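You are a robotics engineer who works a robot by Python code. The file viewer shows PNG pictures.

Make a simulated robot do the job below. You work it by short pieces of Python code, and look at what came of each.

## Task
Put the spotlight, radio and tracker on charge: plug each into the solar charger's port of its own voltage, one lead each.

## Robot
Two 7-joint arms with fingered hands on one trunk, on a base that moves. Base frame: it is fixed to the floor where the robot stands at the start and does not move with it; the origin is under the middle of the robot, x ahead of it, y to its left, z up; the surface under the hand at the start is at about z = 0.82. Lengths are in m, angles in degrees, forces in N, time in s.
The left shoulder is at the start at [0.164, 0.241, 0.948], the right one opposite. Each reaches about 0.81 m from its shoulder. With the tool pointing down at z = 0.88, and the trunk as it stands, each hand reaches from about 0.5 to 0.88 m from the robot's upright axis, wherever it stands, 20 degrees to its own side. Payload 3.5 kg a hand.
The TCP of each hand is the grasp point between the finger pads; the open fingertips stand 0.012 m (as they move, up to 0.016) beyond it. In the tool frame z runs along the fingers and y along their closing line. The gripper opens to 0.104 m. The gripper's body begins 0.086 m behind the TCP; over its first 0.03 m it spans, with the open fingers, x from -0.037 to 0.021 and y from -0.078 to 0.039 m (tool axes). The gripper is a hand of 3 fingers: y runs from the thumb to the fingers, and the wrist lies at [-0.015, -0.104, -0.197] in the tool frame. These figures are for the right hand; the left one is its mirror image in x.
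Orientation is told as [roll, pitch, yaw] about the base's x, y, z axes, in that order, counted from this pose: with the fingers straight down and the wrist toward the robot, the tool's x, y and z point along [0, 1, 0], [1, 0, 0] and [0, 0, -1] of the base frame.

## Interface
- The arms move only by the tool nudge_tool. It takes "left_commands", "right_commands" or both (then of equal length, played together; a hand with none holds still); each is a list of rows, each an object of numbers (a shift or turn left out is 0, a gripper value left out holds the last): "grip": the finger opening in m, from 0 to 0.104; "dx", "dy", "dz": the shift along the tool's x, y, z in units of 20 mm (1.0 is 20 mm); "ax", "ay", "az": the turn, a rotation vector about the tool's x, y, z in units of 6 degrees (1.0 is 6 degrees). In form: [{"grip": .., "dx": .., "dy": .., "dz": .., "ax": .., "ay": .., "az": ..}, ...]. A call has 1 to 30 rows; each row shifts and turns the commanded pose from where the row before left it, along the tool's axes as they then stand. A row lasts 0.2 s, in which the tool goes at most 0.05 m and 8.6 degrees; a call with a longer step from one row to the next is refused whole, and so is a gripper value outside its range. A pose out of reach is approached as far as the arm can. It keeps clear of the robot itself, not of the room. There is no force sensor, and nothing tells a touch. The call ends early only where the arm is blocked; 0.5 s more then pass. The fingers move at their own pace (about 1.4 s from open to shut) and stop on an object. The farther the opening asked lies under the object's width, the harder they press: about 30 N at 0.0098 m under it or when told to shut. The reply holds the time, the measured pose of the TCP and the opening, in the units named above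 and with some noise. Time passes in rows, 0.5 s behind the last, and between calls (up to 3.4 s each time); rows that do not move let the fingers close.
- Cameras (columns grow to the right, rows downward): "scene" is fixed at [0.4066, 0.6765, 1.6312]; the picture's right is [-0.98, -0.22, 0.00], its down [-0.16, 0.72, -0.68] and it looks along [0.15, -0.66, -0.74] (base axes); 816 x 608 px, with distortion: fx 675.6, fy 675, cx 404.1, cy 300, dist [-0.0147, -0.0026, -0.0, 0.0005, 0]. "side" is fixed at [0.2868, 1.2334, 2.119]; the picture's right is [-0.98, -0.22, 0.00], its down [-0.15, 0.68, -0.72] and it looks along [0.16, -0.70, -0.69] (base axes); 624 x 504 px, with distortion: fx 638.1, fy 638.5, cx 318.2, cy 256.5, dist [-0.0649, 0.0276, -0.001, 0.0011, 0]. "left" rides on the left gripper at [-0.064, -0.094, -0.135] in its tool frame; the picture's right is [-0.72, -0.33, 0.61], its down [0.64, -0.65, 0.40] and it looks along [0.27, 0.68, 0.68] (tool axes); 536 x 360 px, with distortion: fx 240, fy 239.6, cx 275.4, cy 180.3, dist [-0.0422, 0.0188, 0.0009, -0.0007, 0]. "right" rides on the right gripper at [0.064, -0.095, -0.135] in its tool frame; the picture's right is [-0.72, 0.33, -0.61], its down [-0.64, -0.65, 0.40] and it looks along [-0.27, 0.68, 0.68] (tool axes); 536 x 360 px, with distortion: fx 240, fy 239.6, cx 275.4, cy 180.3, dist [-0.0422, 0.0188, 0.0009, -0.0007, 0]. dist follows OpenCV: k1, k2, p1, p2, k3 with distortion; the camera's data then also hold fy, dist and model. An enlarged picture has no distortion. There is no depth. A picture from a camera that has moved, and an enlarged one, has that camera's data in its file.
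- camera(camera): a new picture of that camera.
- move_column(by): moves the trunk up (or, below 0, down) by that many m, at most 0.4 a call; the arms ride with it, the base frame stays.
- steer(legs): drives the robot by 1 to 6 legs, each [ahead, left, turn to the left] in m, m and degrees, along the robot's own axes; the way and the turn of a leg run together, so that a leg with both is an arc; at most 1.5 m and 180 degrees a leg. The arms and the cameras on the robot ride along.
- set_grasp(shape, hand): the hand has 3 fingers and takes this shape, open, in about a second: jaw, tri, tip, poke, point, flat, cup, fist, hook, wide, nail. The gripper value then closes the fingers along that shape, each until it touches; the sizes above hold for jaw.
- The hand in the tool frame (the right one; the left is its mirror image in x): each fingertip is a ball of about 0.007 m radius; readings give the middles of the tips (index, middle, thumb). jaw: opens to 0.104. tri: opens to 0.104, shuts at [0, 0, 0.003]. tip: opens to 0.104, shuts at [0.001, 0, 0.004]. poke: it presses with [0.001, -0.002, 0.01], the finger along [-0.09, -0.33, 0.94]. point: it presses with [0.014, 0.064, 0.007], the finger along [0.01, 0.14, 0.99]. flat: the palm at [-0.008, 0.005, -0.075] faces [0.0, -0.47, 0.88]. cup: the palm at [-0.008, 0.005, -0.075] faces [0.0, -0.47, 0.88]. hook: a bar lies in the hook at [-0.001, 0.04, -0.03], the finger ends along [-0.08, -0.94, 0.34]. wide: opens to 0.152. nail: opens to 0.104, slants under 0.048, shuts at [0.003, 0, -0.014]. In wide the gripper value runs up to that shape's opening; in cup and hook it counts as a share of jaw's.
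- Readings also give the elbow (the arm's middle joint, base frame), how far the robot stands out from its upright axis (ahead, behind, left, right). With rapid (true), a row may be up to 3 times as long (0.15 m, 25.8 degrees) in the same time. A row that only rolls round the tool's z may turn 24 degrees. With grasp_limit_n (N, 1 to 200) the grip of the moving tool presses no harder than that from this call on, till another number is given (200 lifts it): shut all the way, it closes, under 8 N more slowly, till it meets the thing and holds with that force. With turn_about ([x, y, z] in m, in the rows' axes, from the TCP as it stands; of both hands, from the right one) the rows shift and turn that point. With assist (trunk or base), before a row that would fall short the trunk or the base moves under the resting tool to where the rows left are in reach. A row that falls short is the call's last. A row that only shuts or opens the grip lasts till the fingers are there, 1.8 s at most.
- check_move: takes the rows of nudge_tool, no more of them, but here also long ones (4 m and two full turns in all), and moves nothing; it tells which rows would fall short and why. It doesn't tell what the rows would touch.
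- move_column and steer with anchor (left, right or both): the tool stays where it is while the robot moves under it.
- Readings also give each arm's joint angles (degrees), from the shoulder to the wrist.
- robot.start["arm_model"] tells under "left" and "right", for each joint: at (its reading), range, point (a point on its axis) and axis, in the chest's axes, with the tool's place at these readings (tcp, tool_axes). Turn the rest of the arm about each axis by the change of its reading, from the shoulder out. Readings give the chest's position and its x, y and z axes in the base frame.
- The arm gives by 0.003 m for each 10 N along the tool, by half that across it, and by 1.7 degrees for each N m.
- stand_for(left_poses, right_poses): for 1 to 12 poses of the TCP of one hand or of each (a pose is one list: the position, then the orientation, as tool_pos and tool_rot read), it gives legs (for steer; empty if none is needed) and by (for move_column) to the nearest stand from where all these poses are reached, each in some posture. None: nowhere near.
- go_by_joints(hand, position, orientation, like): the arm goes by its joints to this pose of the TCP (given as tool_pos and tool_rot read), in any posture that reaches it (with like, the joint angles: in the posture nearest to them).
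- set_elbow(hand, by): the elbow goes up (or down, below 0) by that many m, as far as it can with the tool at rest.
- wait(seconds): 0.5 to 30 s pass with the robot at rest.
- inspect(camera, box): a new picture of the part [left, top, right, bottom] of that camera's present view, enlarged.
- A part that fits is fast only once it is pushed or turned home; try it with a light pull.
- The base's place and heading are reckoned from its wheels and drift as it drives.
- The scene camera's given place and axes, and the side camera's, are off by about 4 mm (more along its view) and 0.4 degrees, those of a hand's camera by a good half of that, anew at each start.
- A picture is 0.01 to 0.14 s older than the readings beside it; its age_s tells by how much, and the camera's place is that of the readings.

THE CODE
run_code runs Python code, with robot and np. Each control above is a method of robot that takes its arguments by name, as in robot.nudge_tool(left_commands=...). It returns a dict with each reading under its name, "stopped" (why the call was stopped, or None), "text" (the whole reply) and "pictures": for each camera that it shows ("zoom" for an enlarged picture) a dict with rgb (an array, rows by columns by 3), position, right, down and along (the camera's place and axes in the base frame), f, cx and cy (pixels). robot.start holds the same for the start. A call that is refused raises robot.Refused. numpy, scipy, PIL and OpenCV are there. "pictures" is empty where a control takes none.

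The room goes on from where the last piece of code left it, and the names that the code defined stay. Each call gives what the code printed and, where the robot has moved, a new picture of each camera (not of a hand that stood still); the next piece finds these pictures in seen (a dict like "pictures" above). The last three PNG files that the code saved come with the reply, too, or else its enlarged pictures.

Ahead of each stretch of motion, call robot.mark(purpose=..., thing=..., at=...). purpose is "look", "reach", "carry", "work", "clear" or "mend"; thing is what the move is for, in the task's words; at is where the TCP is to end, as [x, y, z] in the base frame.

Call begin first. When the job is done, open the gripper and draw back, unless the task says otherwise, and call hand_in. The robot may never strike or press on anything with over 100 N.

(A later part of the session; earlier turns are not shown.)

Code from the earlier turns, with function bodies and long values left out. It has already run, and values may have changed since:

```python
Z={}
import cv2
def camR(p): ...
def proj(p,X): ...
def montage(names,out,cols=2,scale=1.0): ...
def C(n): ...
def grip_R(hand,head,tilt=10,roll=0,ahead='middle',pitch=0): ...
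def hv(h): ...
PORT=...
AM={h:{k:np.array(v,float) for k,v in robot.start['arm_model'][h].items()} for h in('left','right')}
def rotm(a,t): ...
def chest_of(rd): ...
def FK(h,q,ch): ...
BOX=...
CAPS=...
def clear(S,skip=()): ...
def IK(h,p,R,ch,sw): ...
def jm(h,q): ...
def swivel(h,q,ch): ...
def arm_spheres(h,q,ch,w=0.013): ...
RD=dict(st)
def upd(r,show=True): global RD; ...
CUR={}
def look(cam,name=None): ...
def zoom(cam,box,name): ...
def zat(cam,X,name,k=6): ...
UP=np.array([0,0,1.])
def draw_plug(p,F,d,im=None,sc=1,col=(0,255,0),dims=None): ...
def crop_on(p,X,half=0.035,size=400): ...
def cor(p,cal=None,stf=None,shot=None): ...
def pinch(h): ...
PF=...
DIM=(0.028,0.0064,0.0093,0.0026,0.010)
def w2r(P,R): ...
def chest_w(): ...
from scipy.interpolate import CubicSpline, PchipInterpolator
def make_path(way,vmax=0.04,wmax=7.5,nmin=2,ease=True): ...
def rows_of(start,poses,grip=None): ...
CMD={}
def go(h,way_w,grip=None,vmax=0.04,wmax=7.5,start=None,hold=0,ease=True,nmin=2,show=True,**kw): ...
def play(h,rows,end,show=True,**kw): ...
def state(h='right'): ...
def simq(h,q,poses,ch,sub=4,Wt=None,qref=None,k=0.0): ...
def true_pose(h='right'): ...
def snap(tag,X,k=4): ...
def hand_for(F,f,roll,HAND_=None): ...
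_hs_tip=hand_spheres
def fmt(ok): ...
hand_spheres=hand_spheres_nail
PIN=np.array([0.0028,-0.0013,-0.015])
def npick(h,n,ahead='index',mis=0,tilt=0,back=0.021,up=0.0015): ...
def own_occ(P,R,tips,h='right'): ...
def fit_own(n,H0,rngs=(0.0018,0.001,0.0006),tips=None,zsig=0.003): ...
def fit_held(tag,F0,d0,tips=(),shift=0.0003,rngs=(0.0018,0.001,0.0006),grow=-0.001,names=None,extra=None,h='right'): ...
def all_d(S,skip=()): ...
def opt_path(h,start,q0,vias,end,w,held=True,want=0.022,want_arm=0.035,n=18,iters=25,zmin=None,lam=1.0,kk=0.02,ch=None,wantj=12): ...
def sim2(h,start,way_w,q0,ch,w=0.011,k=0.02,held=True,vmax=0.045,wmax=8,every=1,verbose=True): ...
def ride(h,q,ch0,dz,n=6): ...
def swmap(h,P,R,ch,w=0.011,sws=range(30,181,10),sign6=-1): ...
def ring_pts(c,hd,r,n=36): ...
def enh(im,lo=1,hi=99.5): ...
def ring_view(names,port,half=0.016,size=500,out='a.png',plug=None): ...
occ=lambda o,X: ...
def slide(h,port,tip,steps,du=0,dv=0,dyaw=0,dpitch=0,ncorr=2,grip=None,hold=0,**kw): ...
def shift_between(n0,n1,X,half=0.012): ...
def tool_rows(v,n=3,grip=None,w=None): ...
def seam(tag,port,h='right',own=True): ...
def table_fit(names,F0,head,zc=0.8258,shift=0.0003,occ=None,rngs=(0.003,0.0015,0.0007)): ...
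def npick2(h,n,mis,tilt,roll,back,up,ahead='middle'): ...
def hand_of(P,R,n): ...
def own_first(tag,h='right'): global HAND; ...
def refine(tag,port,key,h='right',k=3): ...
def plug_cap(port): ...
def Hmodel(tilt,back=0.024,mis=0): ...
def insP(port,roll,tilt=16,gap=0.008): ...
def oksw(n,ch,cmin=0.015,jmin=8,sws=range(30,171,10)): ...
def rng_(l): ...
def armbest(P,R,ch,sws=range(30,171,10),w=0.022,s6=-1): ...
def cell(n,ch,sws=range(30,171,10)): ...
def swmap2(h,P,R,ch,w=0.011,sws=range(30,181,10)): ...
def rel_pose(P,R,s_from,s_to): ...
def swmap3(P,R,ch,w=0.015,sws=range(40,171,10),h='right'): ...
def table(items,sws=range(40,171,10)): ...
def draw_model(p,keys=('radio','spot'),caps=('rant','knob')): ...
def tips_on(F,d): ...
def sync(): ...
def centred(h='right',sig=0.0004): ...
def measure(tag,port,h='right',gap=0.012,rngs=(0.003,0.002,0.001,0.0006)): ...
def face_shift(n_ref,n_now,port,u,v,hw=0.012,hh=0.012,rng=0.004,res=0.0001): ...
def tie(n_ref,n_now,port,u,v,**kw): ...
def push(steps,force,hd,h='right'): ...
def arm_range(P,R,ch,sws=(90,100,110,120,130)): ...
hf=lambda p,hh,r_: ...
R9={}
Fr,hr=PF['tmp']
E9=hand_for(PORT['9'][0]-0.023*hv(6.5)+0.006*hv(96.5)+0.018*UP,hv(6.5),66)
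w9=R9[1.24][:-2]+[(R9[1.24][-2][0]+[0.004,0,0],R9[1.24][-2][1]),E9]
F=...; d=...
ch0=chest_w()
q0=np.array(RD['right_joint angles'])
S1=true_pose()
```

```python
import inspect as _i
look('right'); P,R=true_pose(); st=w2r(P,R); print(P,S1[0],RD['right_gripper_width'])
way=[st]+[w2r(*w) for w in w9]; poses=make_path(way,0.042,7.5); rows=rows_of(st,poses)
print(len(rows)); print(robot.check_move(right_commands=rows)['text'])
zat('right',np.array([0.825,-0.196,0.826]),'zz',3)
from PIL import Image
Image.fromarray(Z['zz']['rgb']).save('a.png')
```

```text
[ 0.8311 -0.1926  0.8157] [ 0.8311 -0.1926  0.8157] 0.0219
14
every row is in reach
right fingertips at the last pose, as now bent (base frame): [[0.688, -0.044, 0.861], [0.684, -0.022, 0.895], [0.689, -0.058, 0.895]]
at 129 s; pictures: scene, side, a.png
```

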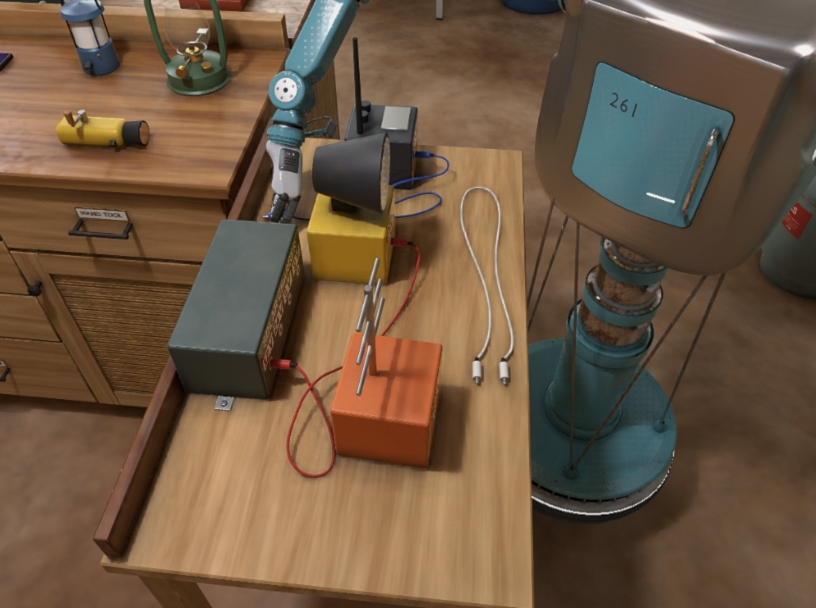

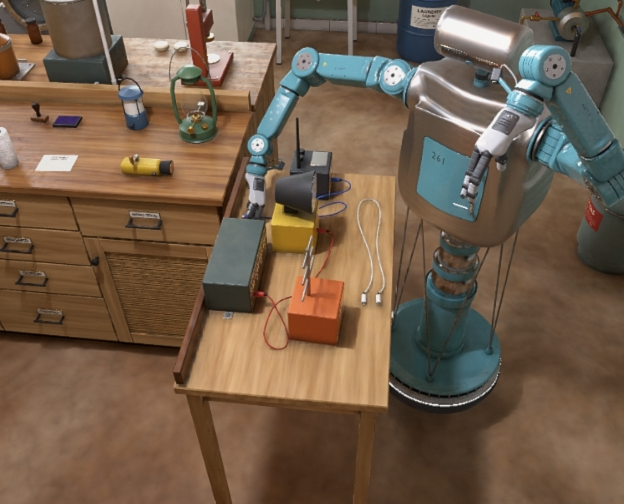

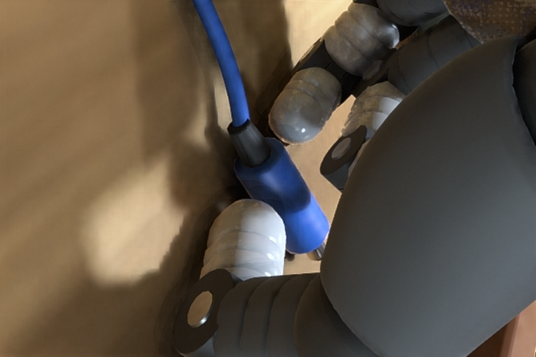

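```python
robot.mark(purpose='reach',thing='free plug of the radio\'s blue lead',at=[float(v) for v in S1[0]])
P,R=true_pose(); st=w2r(P,R); e=w2r(P-0.0012*hv(24.5),R)
rows=rows_of(st,[e])+[{'grip':0.0},{'dx':0.0}]
play('right',rows,e,grasp_limit_n=5)
w=RD['right_gripper_width']
if 0.006<w<0.0145:
    robot.mark(purpose='carry',thing='blue plug to the charger\'s 9 V port',at=[float(v) for v in E9[0]])
    go('right',w9,vmax=0.042,hold=1,grasp_limit_n=4)
    state()
    HAND=Hmodel(20,0.0235)
    F,d,H_=measure('n1','9',gap=0.023)
    print(H_); tips_on(F,d)
```

```text
rows 3 t 130.4 stopped None | err mm [0.3 1.  0.2] deg [-0.01 -0.03  0.06] | w 0.0102 tips [[0.0039, 0.0107, -0.0145], [-0.0081, -0.0042, -0.0516], [0.0026, -0.0129, -0.0165]]
q [43.2, 83.0, -82.3, 83.6, 160.1, -18.3, -125.0] swivel 124 chest [0.1968, -0.2643, 1.2499] base [0.1767, -0.293, 58.8]
rows 15 t 134.0 stopped None | err mm [-1.3  0.8 -3.1] deg [-0.02  0.2  -0.  ] | w 0.0001 tips [[0.0041, 0.005, -0.0133], [-0.0093, -0.0034, -0.0484], [0.0017, -0.0077, -0.0146]]
q [76.4, 24.2, -97.4, 60.4, 67.1, -96.0, -11.8] swivel 95 chest [0.1972, -0.2644, 1.2497] base [0.1767, -0.293, 58.8]
clear hand (0.0162, 'spot', 22) arm (0.0196, 'head', 17)
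pic-cmd [-2.37  1.95 -2.76 -0.08  0.24  0.03]
F [ 0.7128 -0.0333  0.8724] sd [0.65 0.59 1.  ] head 0.6 pitch -4.9 sd [0.3 0.7] n [19, 0, 3]  [-0.2  2.6 -0.  -0.  -0.   0.3]
in hand: F [-22.3   0.6   3.1] d [-0.8881  0.0317  0.4585] tilt 27.3 mis -1.8
  tip along -30.8 off [-1.   5.4 -2.2]
  tip along -29.7 off [-2.4 -7.3 -4.1]
tip: gap 10.6 left 2.9 up 10.4 | front: gap 19.8 left 3.9 up 11.2 | yaw -5.9 pitch -4.9
(array([-0.0223,  0.0006,  0.0031]), array([-0.8881,  0.0317,  0.4585]))
  along -30.8 left 4.4 up -1.4
  along -29.7 left 1.3 up 11.1
at 134 s; pictures: scene, right, side, fit.png
```

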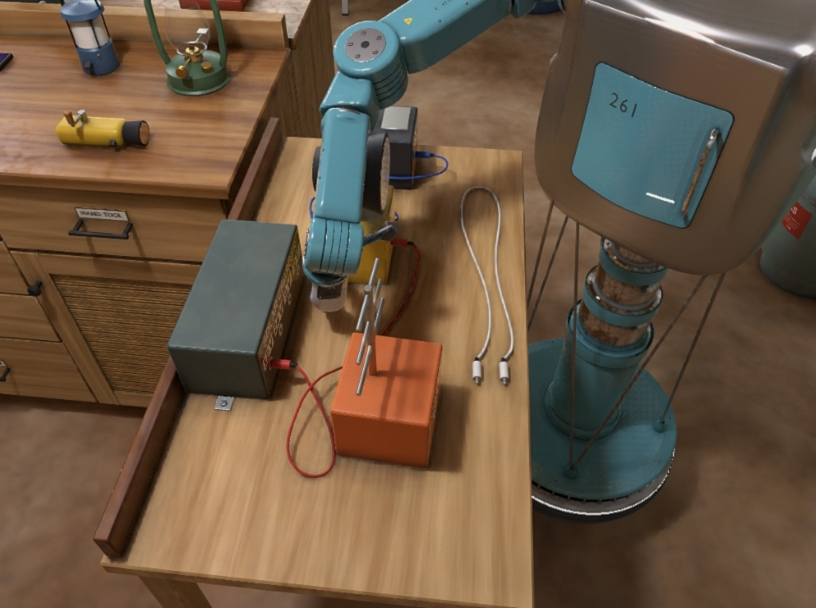

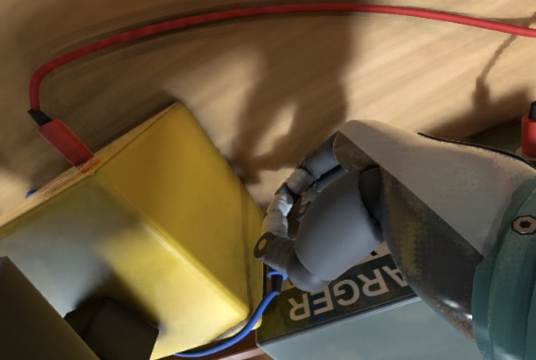

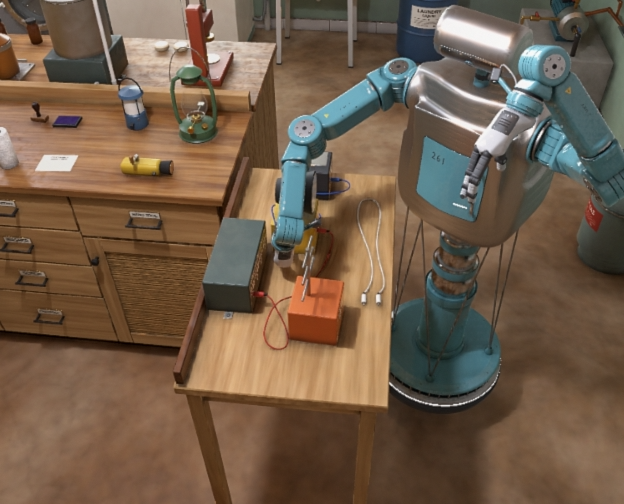

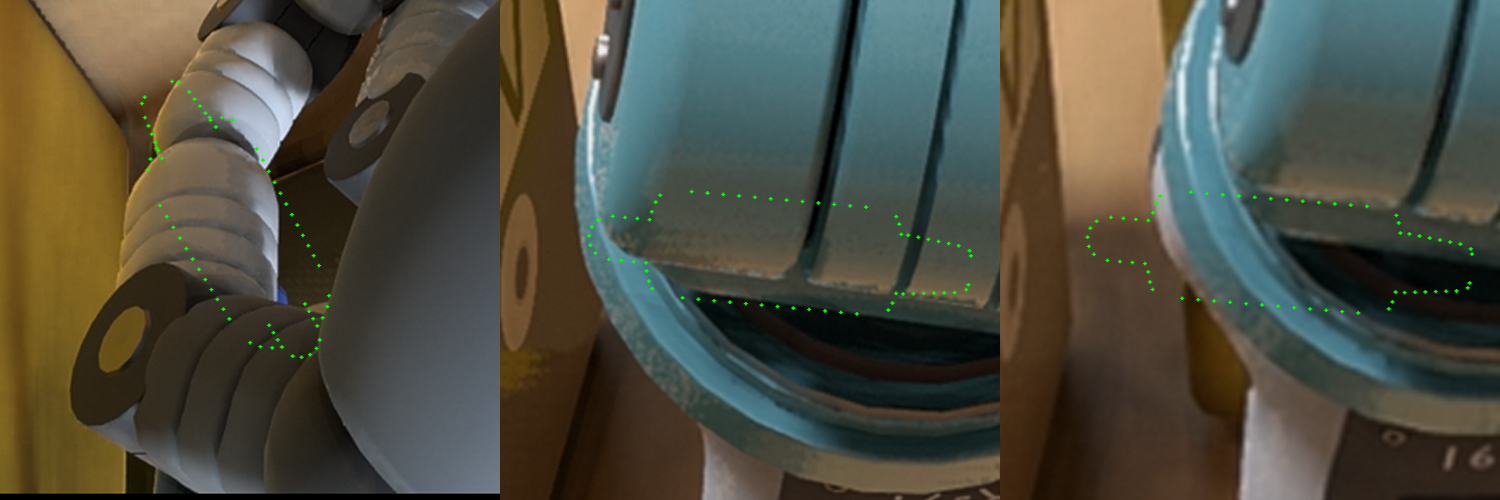

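```python
for k in('scene','side','right'): look(k)
a=zoom('scene',[280,110,480,260],'a1'); b=zoom('side',[240,150,380,263],'a2'); c=zoom('right',[150,210,374,360],'a3')
Image.fromarray(Z['a1']['rgb']).save('a.png');Image.fromarray(Z['a2']['rgb']).save('b.png');Image.fromarray(Z['a3']['rgb']).save('c.png')
print(BOX); print(CAPS)
```

```text
{'ch': (array([0.7833, 0.0646, 0.874 ]), [0.061, 0.129, 0.055], 6.5), 'spot': (array([ 0.6639, -0.1272,  0.874 ]), [0.061, 0.064, 0.055], 6.5), 'radio': (array([ 0.6744, -0.3737,  0.874 ]), [0.061, 0.059, 0.055], 6.5), 'tr': (array([0.5307, 0.1827, 0.874 ]), [0.061, 0.064, 0.055], 2.7), 'table': ([0.613, -0.023, 0.795], [0.25, 0.447, 0.025], 6.5), 'rail': ([0.868, 0.005, 0.835], [0.012, 0.45, 0.018], 6.5), 'bench': ([1.27, 0.3, 0.45], [0.33, 1.2, 0.45], 6.5)}
{'rant': ([0.706, -0.331, 0.93], [0.7055, -0.33, 1.108], 0.006), 'mast': ([0.5525, 0.183, 0.93], [0.5525, 0.183, 1.088], 0.006), 'a1': ([0.55, 0.237, 1.079], [0.555, 0.128, 1.079], 0.004), 'a2': ([0.549, 0.248, 1.035], [0.555, 0.118, 1.035], 0.004), 'a3': ([0.548, 0.258, 0.99], [0.556, 0.108, 0.99], 0.004), 'knob': ([0.705, -0.365, 0.935], [0.709, -0.4, 0.935], 0.014), 'pSpot': ([np.float64(0.5983117157964877), np.float64(-0.13463933580070006), np.float64(0.8612909140479416)], [np.float64(0.5675109882705135), np.float64(-0.1381486354275052), np.float64(0.8612909140479416)], 0.0065), 'p12': ([np.float64(0.7069993876993137), np.float64(0.1494929321276425), np.float64(0.8612875229415043)], [np.float64(0.6761986601733395), np.float64(0.14598363250083737), np.float64(0.8612875229415043)], 0.0065), 'pRadio': ([np.float64(0.607837714413436), np.float64(-0.3812059189500615), np.float64(0.8612379187489402)], [np.float64(0.5770369868874619), np.float64(-0.3847152185768666), np.float64(0.8612379187489402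)], 0.0065)}
at 134 s; pictures: a.png, b.png, c.png
```

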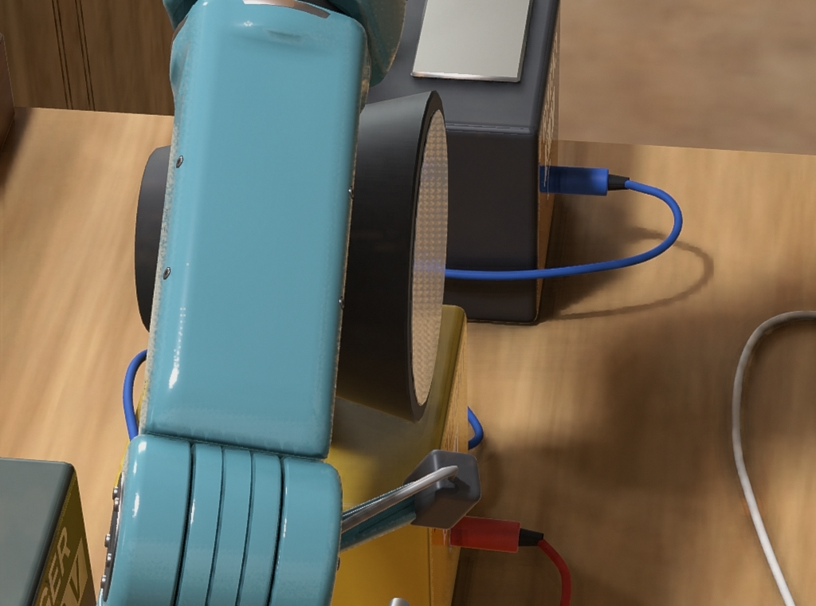

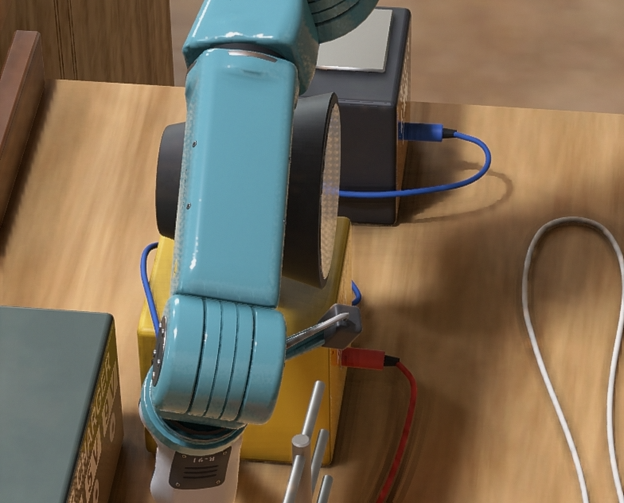

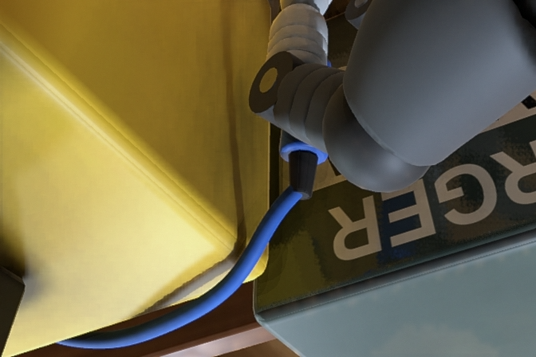

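```python
print(DIM)
p=C('a3'); print(p['position'],p['f'])
def ray_(p,u,v):
    d=np.array(p['along'])+(u-p['cx'])/p['f']*np.array(p['right'])+(v-p['cy'])/p['f']*np.array(p['down']); return np.array(p['position']),d
o,d=ray_(p,303,153)
for s in (0.14,0.15,0.16,0.17): print(s,o+s*d)
P,R=true_pose(); print([P+R@np.array(t) for t in RD['right_fingertips']])
zoom('right',[245,235,315,305],'a4'); Image.fromarray(Z['a4']['rgb']).save('a.png')
zoom('right',[0,130,180,250],'a5'); Image.fromarray(Z['a5']['rgb']).save('b.png')
```

```text
(0.028, 0.0064, 0.0093, 0.0026, 0.01)
[0.5805 0.0034 1.0019] 557.4
0.14 [ 0.6951 -0.0371  0.9127]
0.15 [ 0.7033 -0.04    0.9063]
0.16 [ 0.7115 -0.0429  0.9   ]
0.17 [ 0.7197 -0.0457  0.8936]
[array([ 0.6817, -0.0292,  0.871 ]), array([0.6789, 0.0016, 0.8939]), array([ 0.684 , -0.0323,  0.8834])]
at 134 s; pictures: a.png, b.png
```

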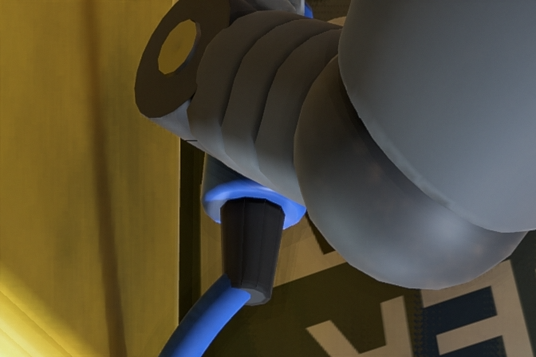

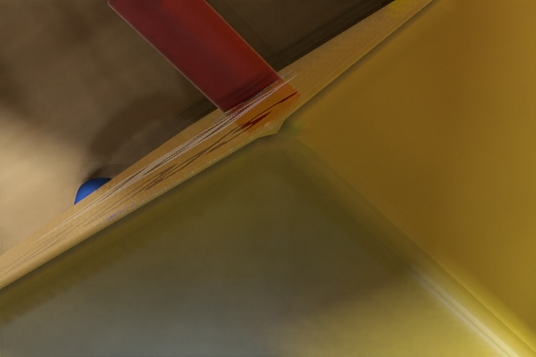

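```python
zoom('right',[215,205,335,310],'a6'); p=C('a4'); print(p['f'],p['cx'],p['cy'])
o,dv=ray_(p,255,204); dist=0.0128*p['f']/104; Rr=o+dv*dist; print('rear',Rr,dist)
v=dv/np.linalg.norm(dv); o2,d2=ray_(p,260,100); up_=d2/np.linalg.norm(d2)-v; up_-=v*(up_@v); up_/=np.linalg.norm(up_)
P,R=true_pose(); occ=own_occ(P,R,np.array(RD['right_fingertips']))
ims=[]
for a in (20,30,40):
    d0=np.cos(np.radians(a))*up_+np.sin(np.radians(a))*v; F0=Rr+0.028*d0
    print(a,F0,d0)
    ims.append(draw_plug(crop_on(C('a6'),F0-0.018*d0,0.035,500),F0,d0))
montage(ims,'fit.png',cols=3)
Image.fromarray(Z['a6']['rgb']).save('a.png')
```

```text
1204.1 244.3 -275.7
rear [ 0.7019 -0.0391  0.9075] 0.1481969230769231
20 [ 0.6955 -0.0339  0.8807] [-0.2293  0.1845 -0.9557]
30 [ 0.6999 -0.0357  0.8797] [-0.0707  0.1208 -0.9902]
40 [ 0.7044 -0.0376  0.8796] [ 0.09    0.0535 -0.9945]
at 134 s; pictures: fit.png, a.png
```

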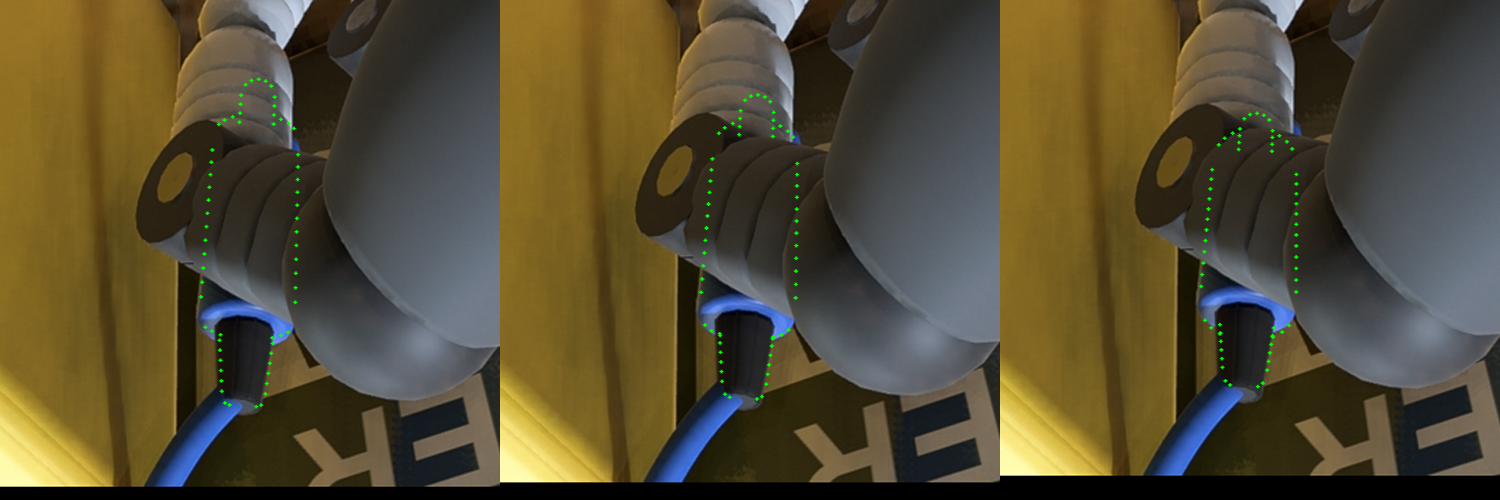

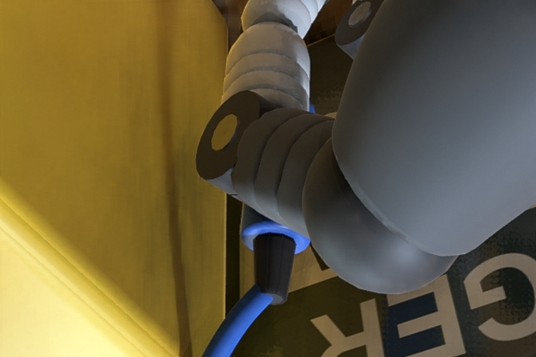

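```python
zoom('right',[150,270,290,360],'a7'); zoom('scene',[290,180,350,240],'a8'); zoom('side',[258,192,308,242],'a9')
def boxedges(p,im,keys=('spot','ch'),col=(255,0,255)):
    for k in keys:
        c,hs,hd=BOX[k]; Rz=rotm(UP,np.radians(hd)); c=np.array(c); hs=np.array(hs)
        for ax in range(3):
            for s1 in(-1,1):
                for s2 in(-1,1):
                    for t in np.linspace(-1,1,40):
                        v=np.zeros(3); v[ax]=t; v[(ax+1)%3]=s1; v[(ax+2)%3]=s2
                        X=c+Rz@(v*hs)
                        if (X-p['position'])@p['along']<0.03: continue
                        uv=proj(p,X)
                        if np.abs(uv).max()<3000: cv2.circle(im,(int(uv[0]),int(uv[1])),1,col,-1)
    return im
for n,f in(('a7','a.png'),('a8','b.png'),('a9','c.png')):
    p=C(n); Image.fromarray(boxedges(p,p['rgb'].copy())).resize((int(p['rgb'].shape[1]*1.5),int(p['rgb'].shape[0]*1.5))).save(f); print(p['f'])
print(AM['right']['range'])
```

```text
900.4
6806.9
6416.9
[[ -66.  170.]
 [ -23.  147.]
 [-147.  147.]
 [   2.  144.]
 [-164.  164.]
 [-115.  115.]
 [-172.  172.]]
at 134 s; pictures: a.png, b.png, c.png
```

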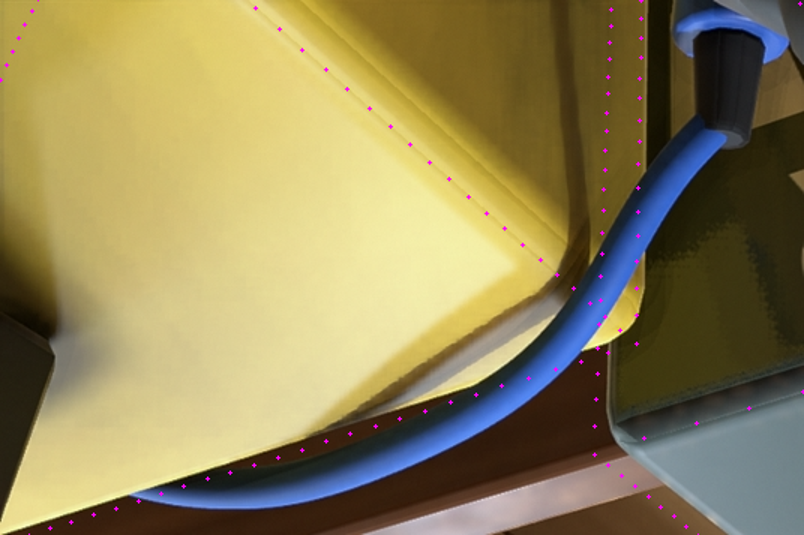

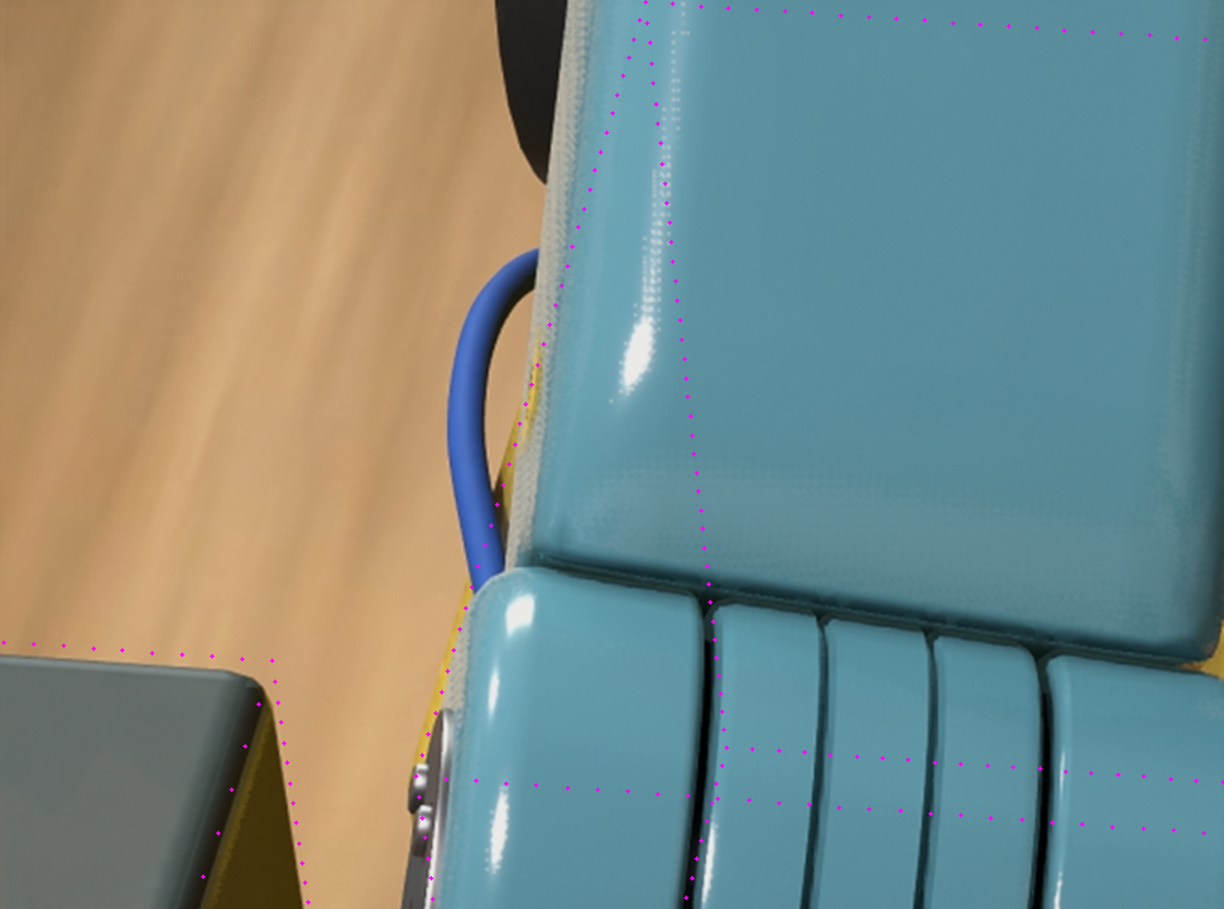

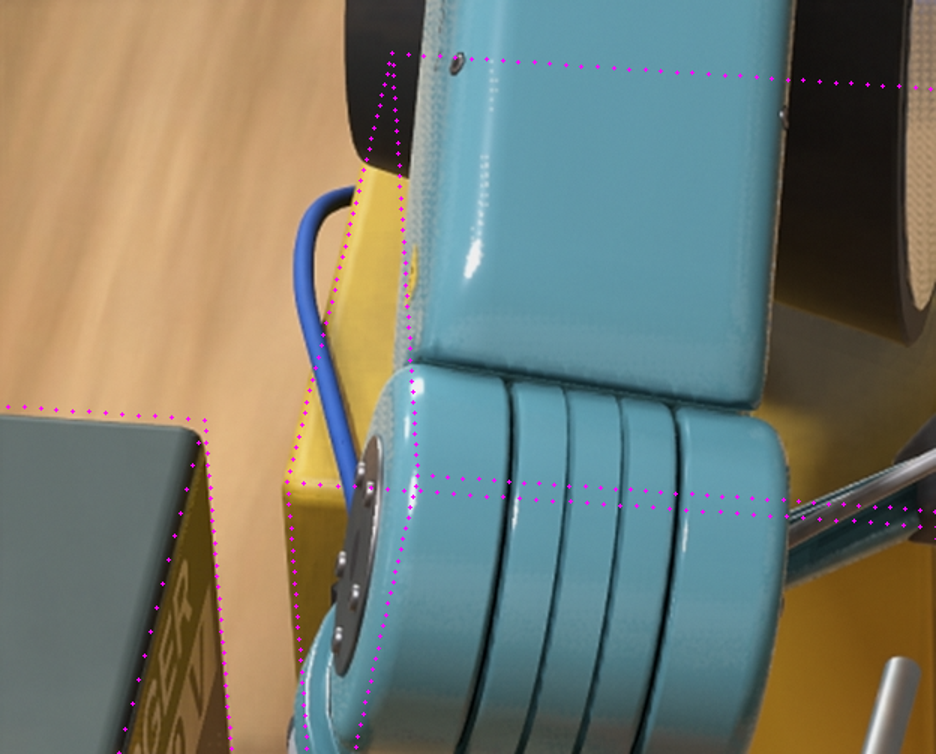

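```python
print(PIN)
Fd=np.array([0.6995,-0.0355,0.8798]); dd=np.array([-0.085,0.125,-0.988]); dd/=np.linalg.norm(dd)
ch=chest_w()
def cand(G,hd,tilt,roll,shape='nail',w=0.022):
    R=grip_R('right',hd,tilt,roll); pin=pinch('right') if shape=='nail' else np.array([0.0005,0,0.0035]); P=G-R@pin
    S=hand_spheres('right',w) if shape=='nail' else _hs_tip('right',w)
    S=np.r_[S,[[-0.015,-0.104,-0.197,0.05]]]; S[41,3]=0.017
    return P,R,clear(np.c_[S[:,:3]@R.T+P,S[:,3]])
for al in (0.023,0.033):
    G=Fd-al*dd
    for shape in('nail','tip'):
        out=[]
        for hd in range(-90,181,15):
            best=None
            for tilt in range(-60,61,10):
                for roll in range(-30,31,10):
                    P,R,c=cand(G,hd,tilt,roll,shape); mis=np.degrees(np.arcsin(R[:,1]@dd))
                    if abs(mis)<=21 and (best is None or c[0]>best[0][0]): best=(c,tilt,roll,round(mis))
            out.append((hd,best))
        print(al,shape)
        for o in out: print('  ',o)
```

```text
[ 0.0028 -0.0013 -0.015 ]
0.023 nail
   (-90, ((-0.0136, 'ch', 3), 10, -10, -15))
   (-75, ((-0.0122, 'ch', 3), 30, -10, -13))
   (-60, ((-0.0052, 'ch', 4), 40, -20, -20))
   (-45, ((-0.008, 'spot', 22), 60, 10, 12))
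   (-30, ((-0.0168, 'spot', 22), 60, 10, 14))
   (-15, ((-0.0189, 'spot', 22), 10, 10, 16))
   (0, ((-0.0192, 'spot', 22), -10, 10, 17))
   (15, ((-0.0142, 'spot', 21), -40, -10, -2))
   (30, ((-0.0082, 'spot', 21), -30, 10, 19))
   (45, ((-0.0043, 'spot', 21), 0, 10, 19))
   (60, ((-0.0085, 'ch', 22), 10, 10, 18))
   (75, ((-0.0131, 'ch', 22), 20, 10, 17))
   (90, ((-0.0163, 'ch', 22), 20, 10, 15))
   (105, ((-0.0158, 'ch', 22), -40, 10, 13))
   (120, ((-0.0083, 'ch', 22), -50, 20, 20))
   (135, ((-0.0046, 'ch', 22), -60, -10, -12))
   (150, ((-0.0136, 'spot', 4), -60, -10, -14))
   (165, ((-0.0172, 'spot', 2), -30, -10, -16))
   (180, ((-0.0188, 'spot', 2), 60, 20, 13))
0.023 tip
   (-90, ((-0.0024, 'ch', 3), 10, -10, -15))
   (-75, ((-0.0001, 'ch', 3), 30, -10, -13))
   (-60, ((0.0046, 'spot', 20), 60, -20, -20))
   (-45, ((0.0006, 'spot', 20), 60, -20, -18))
   (-30, ((-0.003, 'spot', 20), 50, 10, 14))
   (-15, ((-0.0092, 'spot', 22), 20, 10, 16))
   (0, ((-0.0122, 'spot', 22), 0, 10, 17))
   (15, ((-0.0088, 'spot', 21), -30, 10, 18))
   (30, ((-0.0059, 'spot', 21), -30, 10, 19))
   (45, ((-0.0024, 'spot', 20), -20, 10, 19))
   (60, ((0.0012, 'spot', 20), -10, 10, 18))
   (75, ((0.0018, 'ch', 22), 10, 10, 17))
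   (90, ((-0.0001, 'ch', 22), 10, 10, 15))
   (105, ((0.0008, 'ch', 22), -40, 10, 13))
   (120, ((0.0049, 'spot', 0), -60, 20, 20))
   (135, ((0.0011, 'spot', 0), -60, 20, 18))
   (150, ((-0.0035, 'spot', 2), -50, -10, -14))
   (165, ((-0.0095, 'a2', 43), -40, -10, -16))
   (180, ((-0.0125, 'spot', 2), -30, -10, -17))
0.033 nail
   (-90, ((-0.0092, 'ch', 2), 10, -10, -15))
   (-75, ((-0.0083, 'ch', 2), 20, -10, -13))
   (-60, ((-0.0023, 'ch', 2), 40, -20, -20))
   (-45, ((-0.0094, 'spot', 22), 60, 10, 12))
   (-30, ((-0.0117, 'spot', 21), 40, 10, 14))
   (-15, ((-0.015, 'spot', 21), 10, 10, 16))
   (0, ((-0.0151, 'spot', 21), 0, 10, 17))
   (15, ((-0.013, 'spot', 21), -50, -10, -2))
   (30, ((-0.0068, 'spot', 21), -40, 10, 19))
   (45, ((-0.0036, 'spot', 21), 0, 10, 19))
   (60, ((-0.0089, 'ch', 22), 10, 10, 18))
   (75, ((-0.009, 'ch', 22), 0, 10, 17))
   (90, ((-0.009, 'ch', 22), 0, 10, 15))
   (105, ((-0.009, 'ch', 22), 0, 10, 13))
   (120, ((-0.004, 'ch', 22), -30, 20, 20))
   (135, ((-0.0053, 'spot', 2), -60, -10, -12))
   (150, ((-0.0118, 'spot', 2), -10, -10, -14))
   (165, ((-0.0125, 'spot', 1), -30, -10, -16))
   (180, ((-0.0144, 'spot', 1), -30, -10, -17))
0.033 tip
   (-90, ((-0.0021, 'ch', 2), 10, -10, -15))
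   (-75, ((-0.0006, 'ch', 2), 30, -10, -13))
   (-60, ((0.0033, 'spot', 20), 60, -20, -20))
   (-45, ((-0.0007, 'spot', 20), 60, -20, -18))
   (-30, ((-0.0043, 'spot', 20), 60, 10, 14))
   (-15, ((-0.0082, 'spot', 21), 30, 10, 16))
   (0, ((-0.0109, 'spot', 21), 0, 10, 17))
   (15, ((-0.0102, 'spot', 21), -50, -10, -2))
   (30, ((-0.0063, 'spot', 20), -40, 10, 19))
   (45, ((-0.0037, 'spot', 20), -40, 10, 19))
   (60, ((0.0001, 'ch', 22), -20, 10, 18))
   (75, ((0.0031, 'ch', 22), 10, 10, 17))
   (90, ((0.0013, 'ch', 22), 0, 10, 15))
   (105, ((0.0016, 'ch', 22), -10, 10, 13))
   (120, ((0.0036, 'spot', 0), -40, 20, 20))
   (135, ((-0.0003, 'spot', 0), -60, 20, 18))
   (150, ((-0.004, 'spot', 2), -60, -10, -14))
   (165, ((-0.0086, 'spot', 1), -30, -10, -16))
   (180, ((-0.0104, 'spot', 1), -30, -10, -17))
at 134 s; pictures: none, as the robot has not moved
```

```python
def trace(n,pts,sc=1.5,half=22):
    """centre line of the blue cord near the given points"""
    p=C(n); im=p['rgb'].astype(float); pts=np.array(pts)/sc
    s=np.r_[0,np.cumsum(np.linalg.norm(np.diff(pts,axis=0),axis=1))]; sp=PchipInterpolator(s,pts); u=np.linspace(0,s[-1],60); out=[];wd=[]
    from scipy.ndimage import map_coordinates
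    B=(im[...,2]-im[...,0])/(im.sum(-1)+30)
    for t in u:
        c=sp(t); d=sp.derivative()(t); nn=np.array([-d[1],d[0]])/np.linalg.norm(d); k=np.linspace(-half,half,half*8+1); X=c+k[:,None]*nn
        v=map_coordinates(B,[X[:,1],X[:,0]],order=1)>0.02
        i=len(k)//2
        if not v[i]: continue
        a=i
        while a>0 and v[a-1]: a-=1
        b=i
        while b<len(k)-1 and v[b+1]: b+=1
        out.append(c+(k[a]+k[b])/2*nn); wd.append(k[b]-k[a])
    return np.array(out),np.array(wd)
U1,w1=trace('a7',[(712,133),(670,175),(635,220),(600,275),(565,330),(520,378),(460,418),(400,452),(330,480),(250,497),(200,499)])
U2,w2=trace('a9',[(350,196),(325,203),(308,225),(302,270),(310,325),(325,385),(340,445),(349,490)])
p1,p2=C('a7'),C('a9'); CORD=[]
for u,w in zip(U1[::2],w1[::2]):
    o,d=ray_(p1,*u); ss=np.linspace(0.1,0.25,600); uv=proj(p2,o+ss[:,None]*d)
    U2f=np.concatenate([np.linspace(U2[i],U2[i+1],8) for i in range(len(U2)-1)])
    D=np.linalg.norm(uv[:,None]-U2f[None],axis=2).min(1); j=D.argmin()
    print(np.round(u),'w px %.1f'%w,'depth %.3f'%ss[j],o+ss[j]*d,'miss %.1f'%D[j],'dia %.1f'%(w*ss[j]/p1['f']*1000/np.linalg.norm(d)))
```

```text
[473.  87.] w px 28.2 depth 0.136 [ 0.6985 -0.0407  0.9204] miss 65.9 dia 3.9
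[463.  98.] w px 27.8 depth 0.136 [ 0.6996 -0.0429  0.9209] miss 58.6 dia 3.8
[453. 109.] w px 28.2 depth 0.137 [ 0.7008 -0.0451  0.9214] miss 51.4 dia 3.8
[444. 121.] w px 28.0 depth 0.137 [ 0.7017 -0.0469  0.9223] miss 44.0 dia 3.8
[435. 133.] w px 27.2 depth 0.137 [ 0.7026 -0.0486  0.9234] miss 36.6 dia 3.7
[427. 146.] w px 27.5 depth 0.136 [ 0.7034 -0.0502  0.9245] miss 29.3 dia 3.7
[420. 159.] w px 27.2 depth 0.136 [ 0.7038 -0.0516  0.9259] miss 22.1 dia 3.6
[412. 172.] w px 26.2 depth 0.135 [ 0.7042 -0.053   0.9273] miss 14.9 dia 3.4
[405. 185.] w px 26.0 depth 0.134 [ 0.7047 -0.0543  0.9287] miss 7.8 dia 3.3
[397. 197.] w px 26.5 depth 0.133 [ 0.705  -0.0557  0.9301] miss 0.8 dia 3.4
[389. 210.] w px 26.0 depth 0.133 [ 0.7056 -0.0572  0.9313] miss 0.0 dia 3.3
[380. 222.] w px 25.8 depth 0.132 [ 0.706  -0.0588  0.9325] miss 0.3 dia 3.2
[371. 234.] w px 26.2 depth 0.132 [ 0.7069 -0.0607  0.9334] miss 0.1 dia 3.2
[360. 245.] w px 25.8 depth 0.133 [ 0.708  -0.0629  0.9339] miss 0.1 dia 3.2
[348. 254.] w px 26.5 depth 0.134 [ 0.7092 -0.0654  0.9342] miss 0.0 dia 3.3
[336. 264.] w px 24.8 depth 0.134 [ 0.7104 -0.0679  0.9345] miss 0.1 dia 3.0
[323. 272.] w px 26.5 depth 0.135 [ 0.7116 -0.0706  0.9345] miss 0.3 dia 3.3
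[310. 279.] w px 26.2 depth 0.137 [ 0.713  -0.0735  0.9344] miss 0.2 dia 3.2
[297. 287.] w px 26.0 depth 0.138 [ 0.7143 -0.0764  0.9343] miss 0.2 dia 3.2
[283. 293.] w px 26.2 depth 0.139 [ 0.7158 -0.0796  0.9341] miss 0.2 dia 3.3
[270. 299.] w px 25.8 depth 0.141 [ 0.7173 -0.0828  0.9338] miss 0.2 dia 3.2
[256. 305.] w px 25.2 depth 0.142 [ 0.7187 -0.086   0.9335] miss 0.1 dia 3.2
[242. 311.] w px 25.2 depth 0.144 [ 0.7202 -0.0895  0.933 ] miss 0.3 dia 3.2
[228. 316.] w px 24.2 depth 0.146 [ 0.722  -0.0932  0.9324] miss 0.3 dia 3.1
[214. 321.] w px 22.8 depth 0.148 [ 0.7236 -0.0967  0.932 ] miss 0.2 dia 2.9
[200. 325.] w px 22.0 depth 0.150 [ 0.7254 -0.1007  0.9311] miss 0.2 dia 2.9
[185. 328.] w px 21.0 depth 0.152 [ 0.727  -0.1048  0.9303] miss 0.2 dia 2.8
[171. 330.] w px 20.0 depth 0.155 [ 0.7288 -0.109   0.9292] miss 0.2 dia 2.7
[156. 331.] w px 19.2 depth 0.157 [ 0.7301 -0.1131  0.9281] miss 0.3 dia 2.6
[141. 331.] w px 17.2 depth 0.159 [ 0.7314 -0.1172  0.927 ] miss 0.3 dia 2.3
at 134 s; pictures: none, as the robot has not moved
```

```python
ps=cor(CUR['scene'])
def on_z(p,uv,z):
    K=np.array([[p['f'],0,p['cx']],[0,p.get('fy',p['f']),p['cy']],[0,0,1.]]); n=cv2.undistortPoints(np.array(uv,float).reshape(-1,1,2),K,np.array(p['dist'],float) if p.get('dist') is not None else None)[:,0]
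    D=np.c_[n,np.ones(len(n))]@camR(p).T; return p['position']+D*((z-p['position'][2])/D[:,2])[:,None]
W=on_z(ps,[(477,360),(487,345),(490,320),(484,285),(472,255),(462,225),(463,200),(472,189),(484,188),(495,196),(499,215),(497,250),(503,290),(511,325),(512,348),(505,360)],0.822)
print('white',np.linalg.norm(np.diff(W,axis=0),axis=1).sum())
RC=on_z(ps,[(418,280),(412,300),(400,318),(385,335),(340,368),(320,377),(305,392),(293,420),(289,455),(300,473),(322,476),(334,460),(331,425),(318,395)],0.822); print(RC)
ch=chest_w(); res=[]
for x in (0.62,0.64,0.66,0.68):
  for y in (0.0,0.02,0.04,0.06,0.08,0.10):
    row=''
    for hd in (-45,-30,-15,0,15,30,60,90,110):
        F=np.array([x,y,0.8257])+0.024*hv(hd); PF['t2']=(F,hd); P,R=npick2('right','t2',0,20,0,0.0238,0.0005)
        S=np.r_[hand_spheres('right',0.022),[[-0.015,-0.104,-0.197,0.05]]]; c=clear(np.c_[S[:,:3]@R.T+P,S[:,3]],('table',))[0]
        b=(-1,0)
        if c>0.004:
            for sw in range(60,171,10):
                for q in IK('right',P,R,ch,sw):
                    if q[5]<15 and jm('right',q)>8:
                        H,A=arm_spheres('right',q,ch,0.022); b=max(b,(clear(A)[0],sw))
        row+=' %3.0f/%3.0f@%3d'%(c*1000,b[0]*1000,b[1]) if b[0]>-1 else ' %3.0f/  --   '%(c*1000)
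    print(x,y,row)
```

```text
white 0.8637518914697281
[[ 0.5476 -0.0925  0.822 ]
 [ 0.5481 -0.0464  0.822 ]
 [ 0.5587 -0.0048  0.822 ]
 [ 0.5738  0.034   0.822 ]
 [ 0.6243  0.1097  0.822 ]
 [ 0.6484  0.1318  0.822 ]
 [ 0.6617  0.1618  0.822 ]
 [ 0.6635  0.2103  0.822 ]
 [ 0.6513  0.2635  0.822 ]
 [ 0.6286  0.2856  0.822 ]
 [ 0.5991  0.2834  0.822 ]
 [ 0.5903  0.2576  0.822 ]
 [ 0.6095  0.2066  0.822 ]
 [ 0.6419  0.1627  0.822 ]]
0.62 0.0   22/ -9@120   8/-20@ 60  -6/  --    -21/  --    -45/  --    -74/  --    -60/  --    -17/  --    -19/  --   
0.62 0.02   40/ -2@120  25/-17@120   3/  --    -20/  --    -48/  --    -68/  --    -40/  --    -15/  --    -19/  --   
0.62 0.04   34/  7@120  32/-10@120   7/-30@120 -21/  --    -50/  --    -48/  --    -20/  --    -13/  --    -19/  --   
0.62 0.06   17/ 32@130  15/ -1@120  13/-21@120 -12/  --    -32/  --    -28/  --    -19/  --     -7/  --    -19/  --   
0.62 0.08    1/  --     -2/  --     -4/  --     -5/  --    -12/  --     -9/  --    -18/  --    -10/  --    -19/  --   
0.62 0.1  -12/  --    -14/  --    -14/  --    -16/  --    -17/  --    -20/  --    -10/  --    -12/  --    -19/  --   
0.64 0.0   15/-19@120  -1/  --    -21/  --    -40/  --    -65/  --    -85/  --    -57/  --     -3/  --    -19/  --   
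0.64 0.02   32/-10@120   8/-29@120 -17/  --    -40/  --    -67/  --    -65/  --    -38/  --     -2/  --    -19/  --   
0.64 0.04   41/ -0@120  18/-20@120 -10/  --    -39/  --    -49/  --    -46/  --    -19/  --    -19/  --    -19/  --   
0.64 0.06   28/ 24@130  26/ -8@120   2/  --    -23/  --    -29/  --    -26/  --    -19/  --    -19/  --    -19/  --   
0.64 0.08   10/ 16@120  12/ 15@130  11/ -2@130  -4/  --     -9/  --    -11/  --    -19/  --    -19/  --    -19/  --   
0.64 0.1   -3/  --      1/  --      2/  --      0/  --     -1/  --     -4/  --     -5/  --    -19/  --    -19/  --   
0.66 0.0    5/-29@120 -18/  --    -41/  --    -58/  --    -85/  --    -82/  --    -39/  --    -14/  --    -19/  --   
0.66 0.02   17/-19@120 -10/  --    -36/  --    -60/  --    -66/  --    -63/  --    -32/  --    -15/  --    -21/  --   
0.66 0.04   21/  5@130   4/  --    -25/  --    -42/  --    -46/  --    -43/  --    -19/  --    -19/  --    -22/  --   
0.66 0.06   19/ 17@130  20/ -1@130  -7/  --    -22/  --    -26/  --    -23/  --    -19/  --    -19/  --    -24/  --   
0.66 0.08    7/ 10@120   3/  --      6/ -4@130  -2/  --     -7/  --    -13/  --    -19/  --    -21/  --    -25/  --   
0.66 0.1  -12/  --    -10/  --     -1/  --      1/  --      8/ -4@130   7/ -4@130  -5/  --    -22/  --    -25/  --   
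0.68 0.0  -11/  --    -36/  --    -55/  --    -78/  --    -83/  --    -76/  --    -20/  --    -26/  --    -26/  --   
0.68 0.02    3/  --    -24/  --    -47/  --    -59/  --    -63/  --    -60/  --    -19/  --    -26/  --    -26/  --   
0.68 0.04    1/  --     -6/  --    -27/  --    -39/  --    -44/  --    -40/  --    -19/  --    -26/  --    -26/  --   
0.68 0.06   -1/  --      6/ -3@130  -8/  --    -19/  --    -24/  --    -21/  --    -19/  --    -26/  --    -26/  --   
0.68 0.08   -3/  --      4/  --      2/  --      0/  --     -4/  --    -15/  --    -20/  --    -26/  --    -26/  --   
0.68 0.1  -10/  --    -13/  --    -12/  --     -5/  --     -4/  --      1/  --    -22/  --    -26/  --    -26/  --
at 134 s; pictures: none, as the robot has not moved
```

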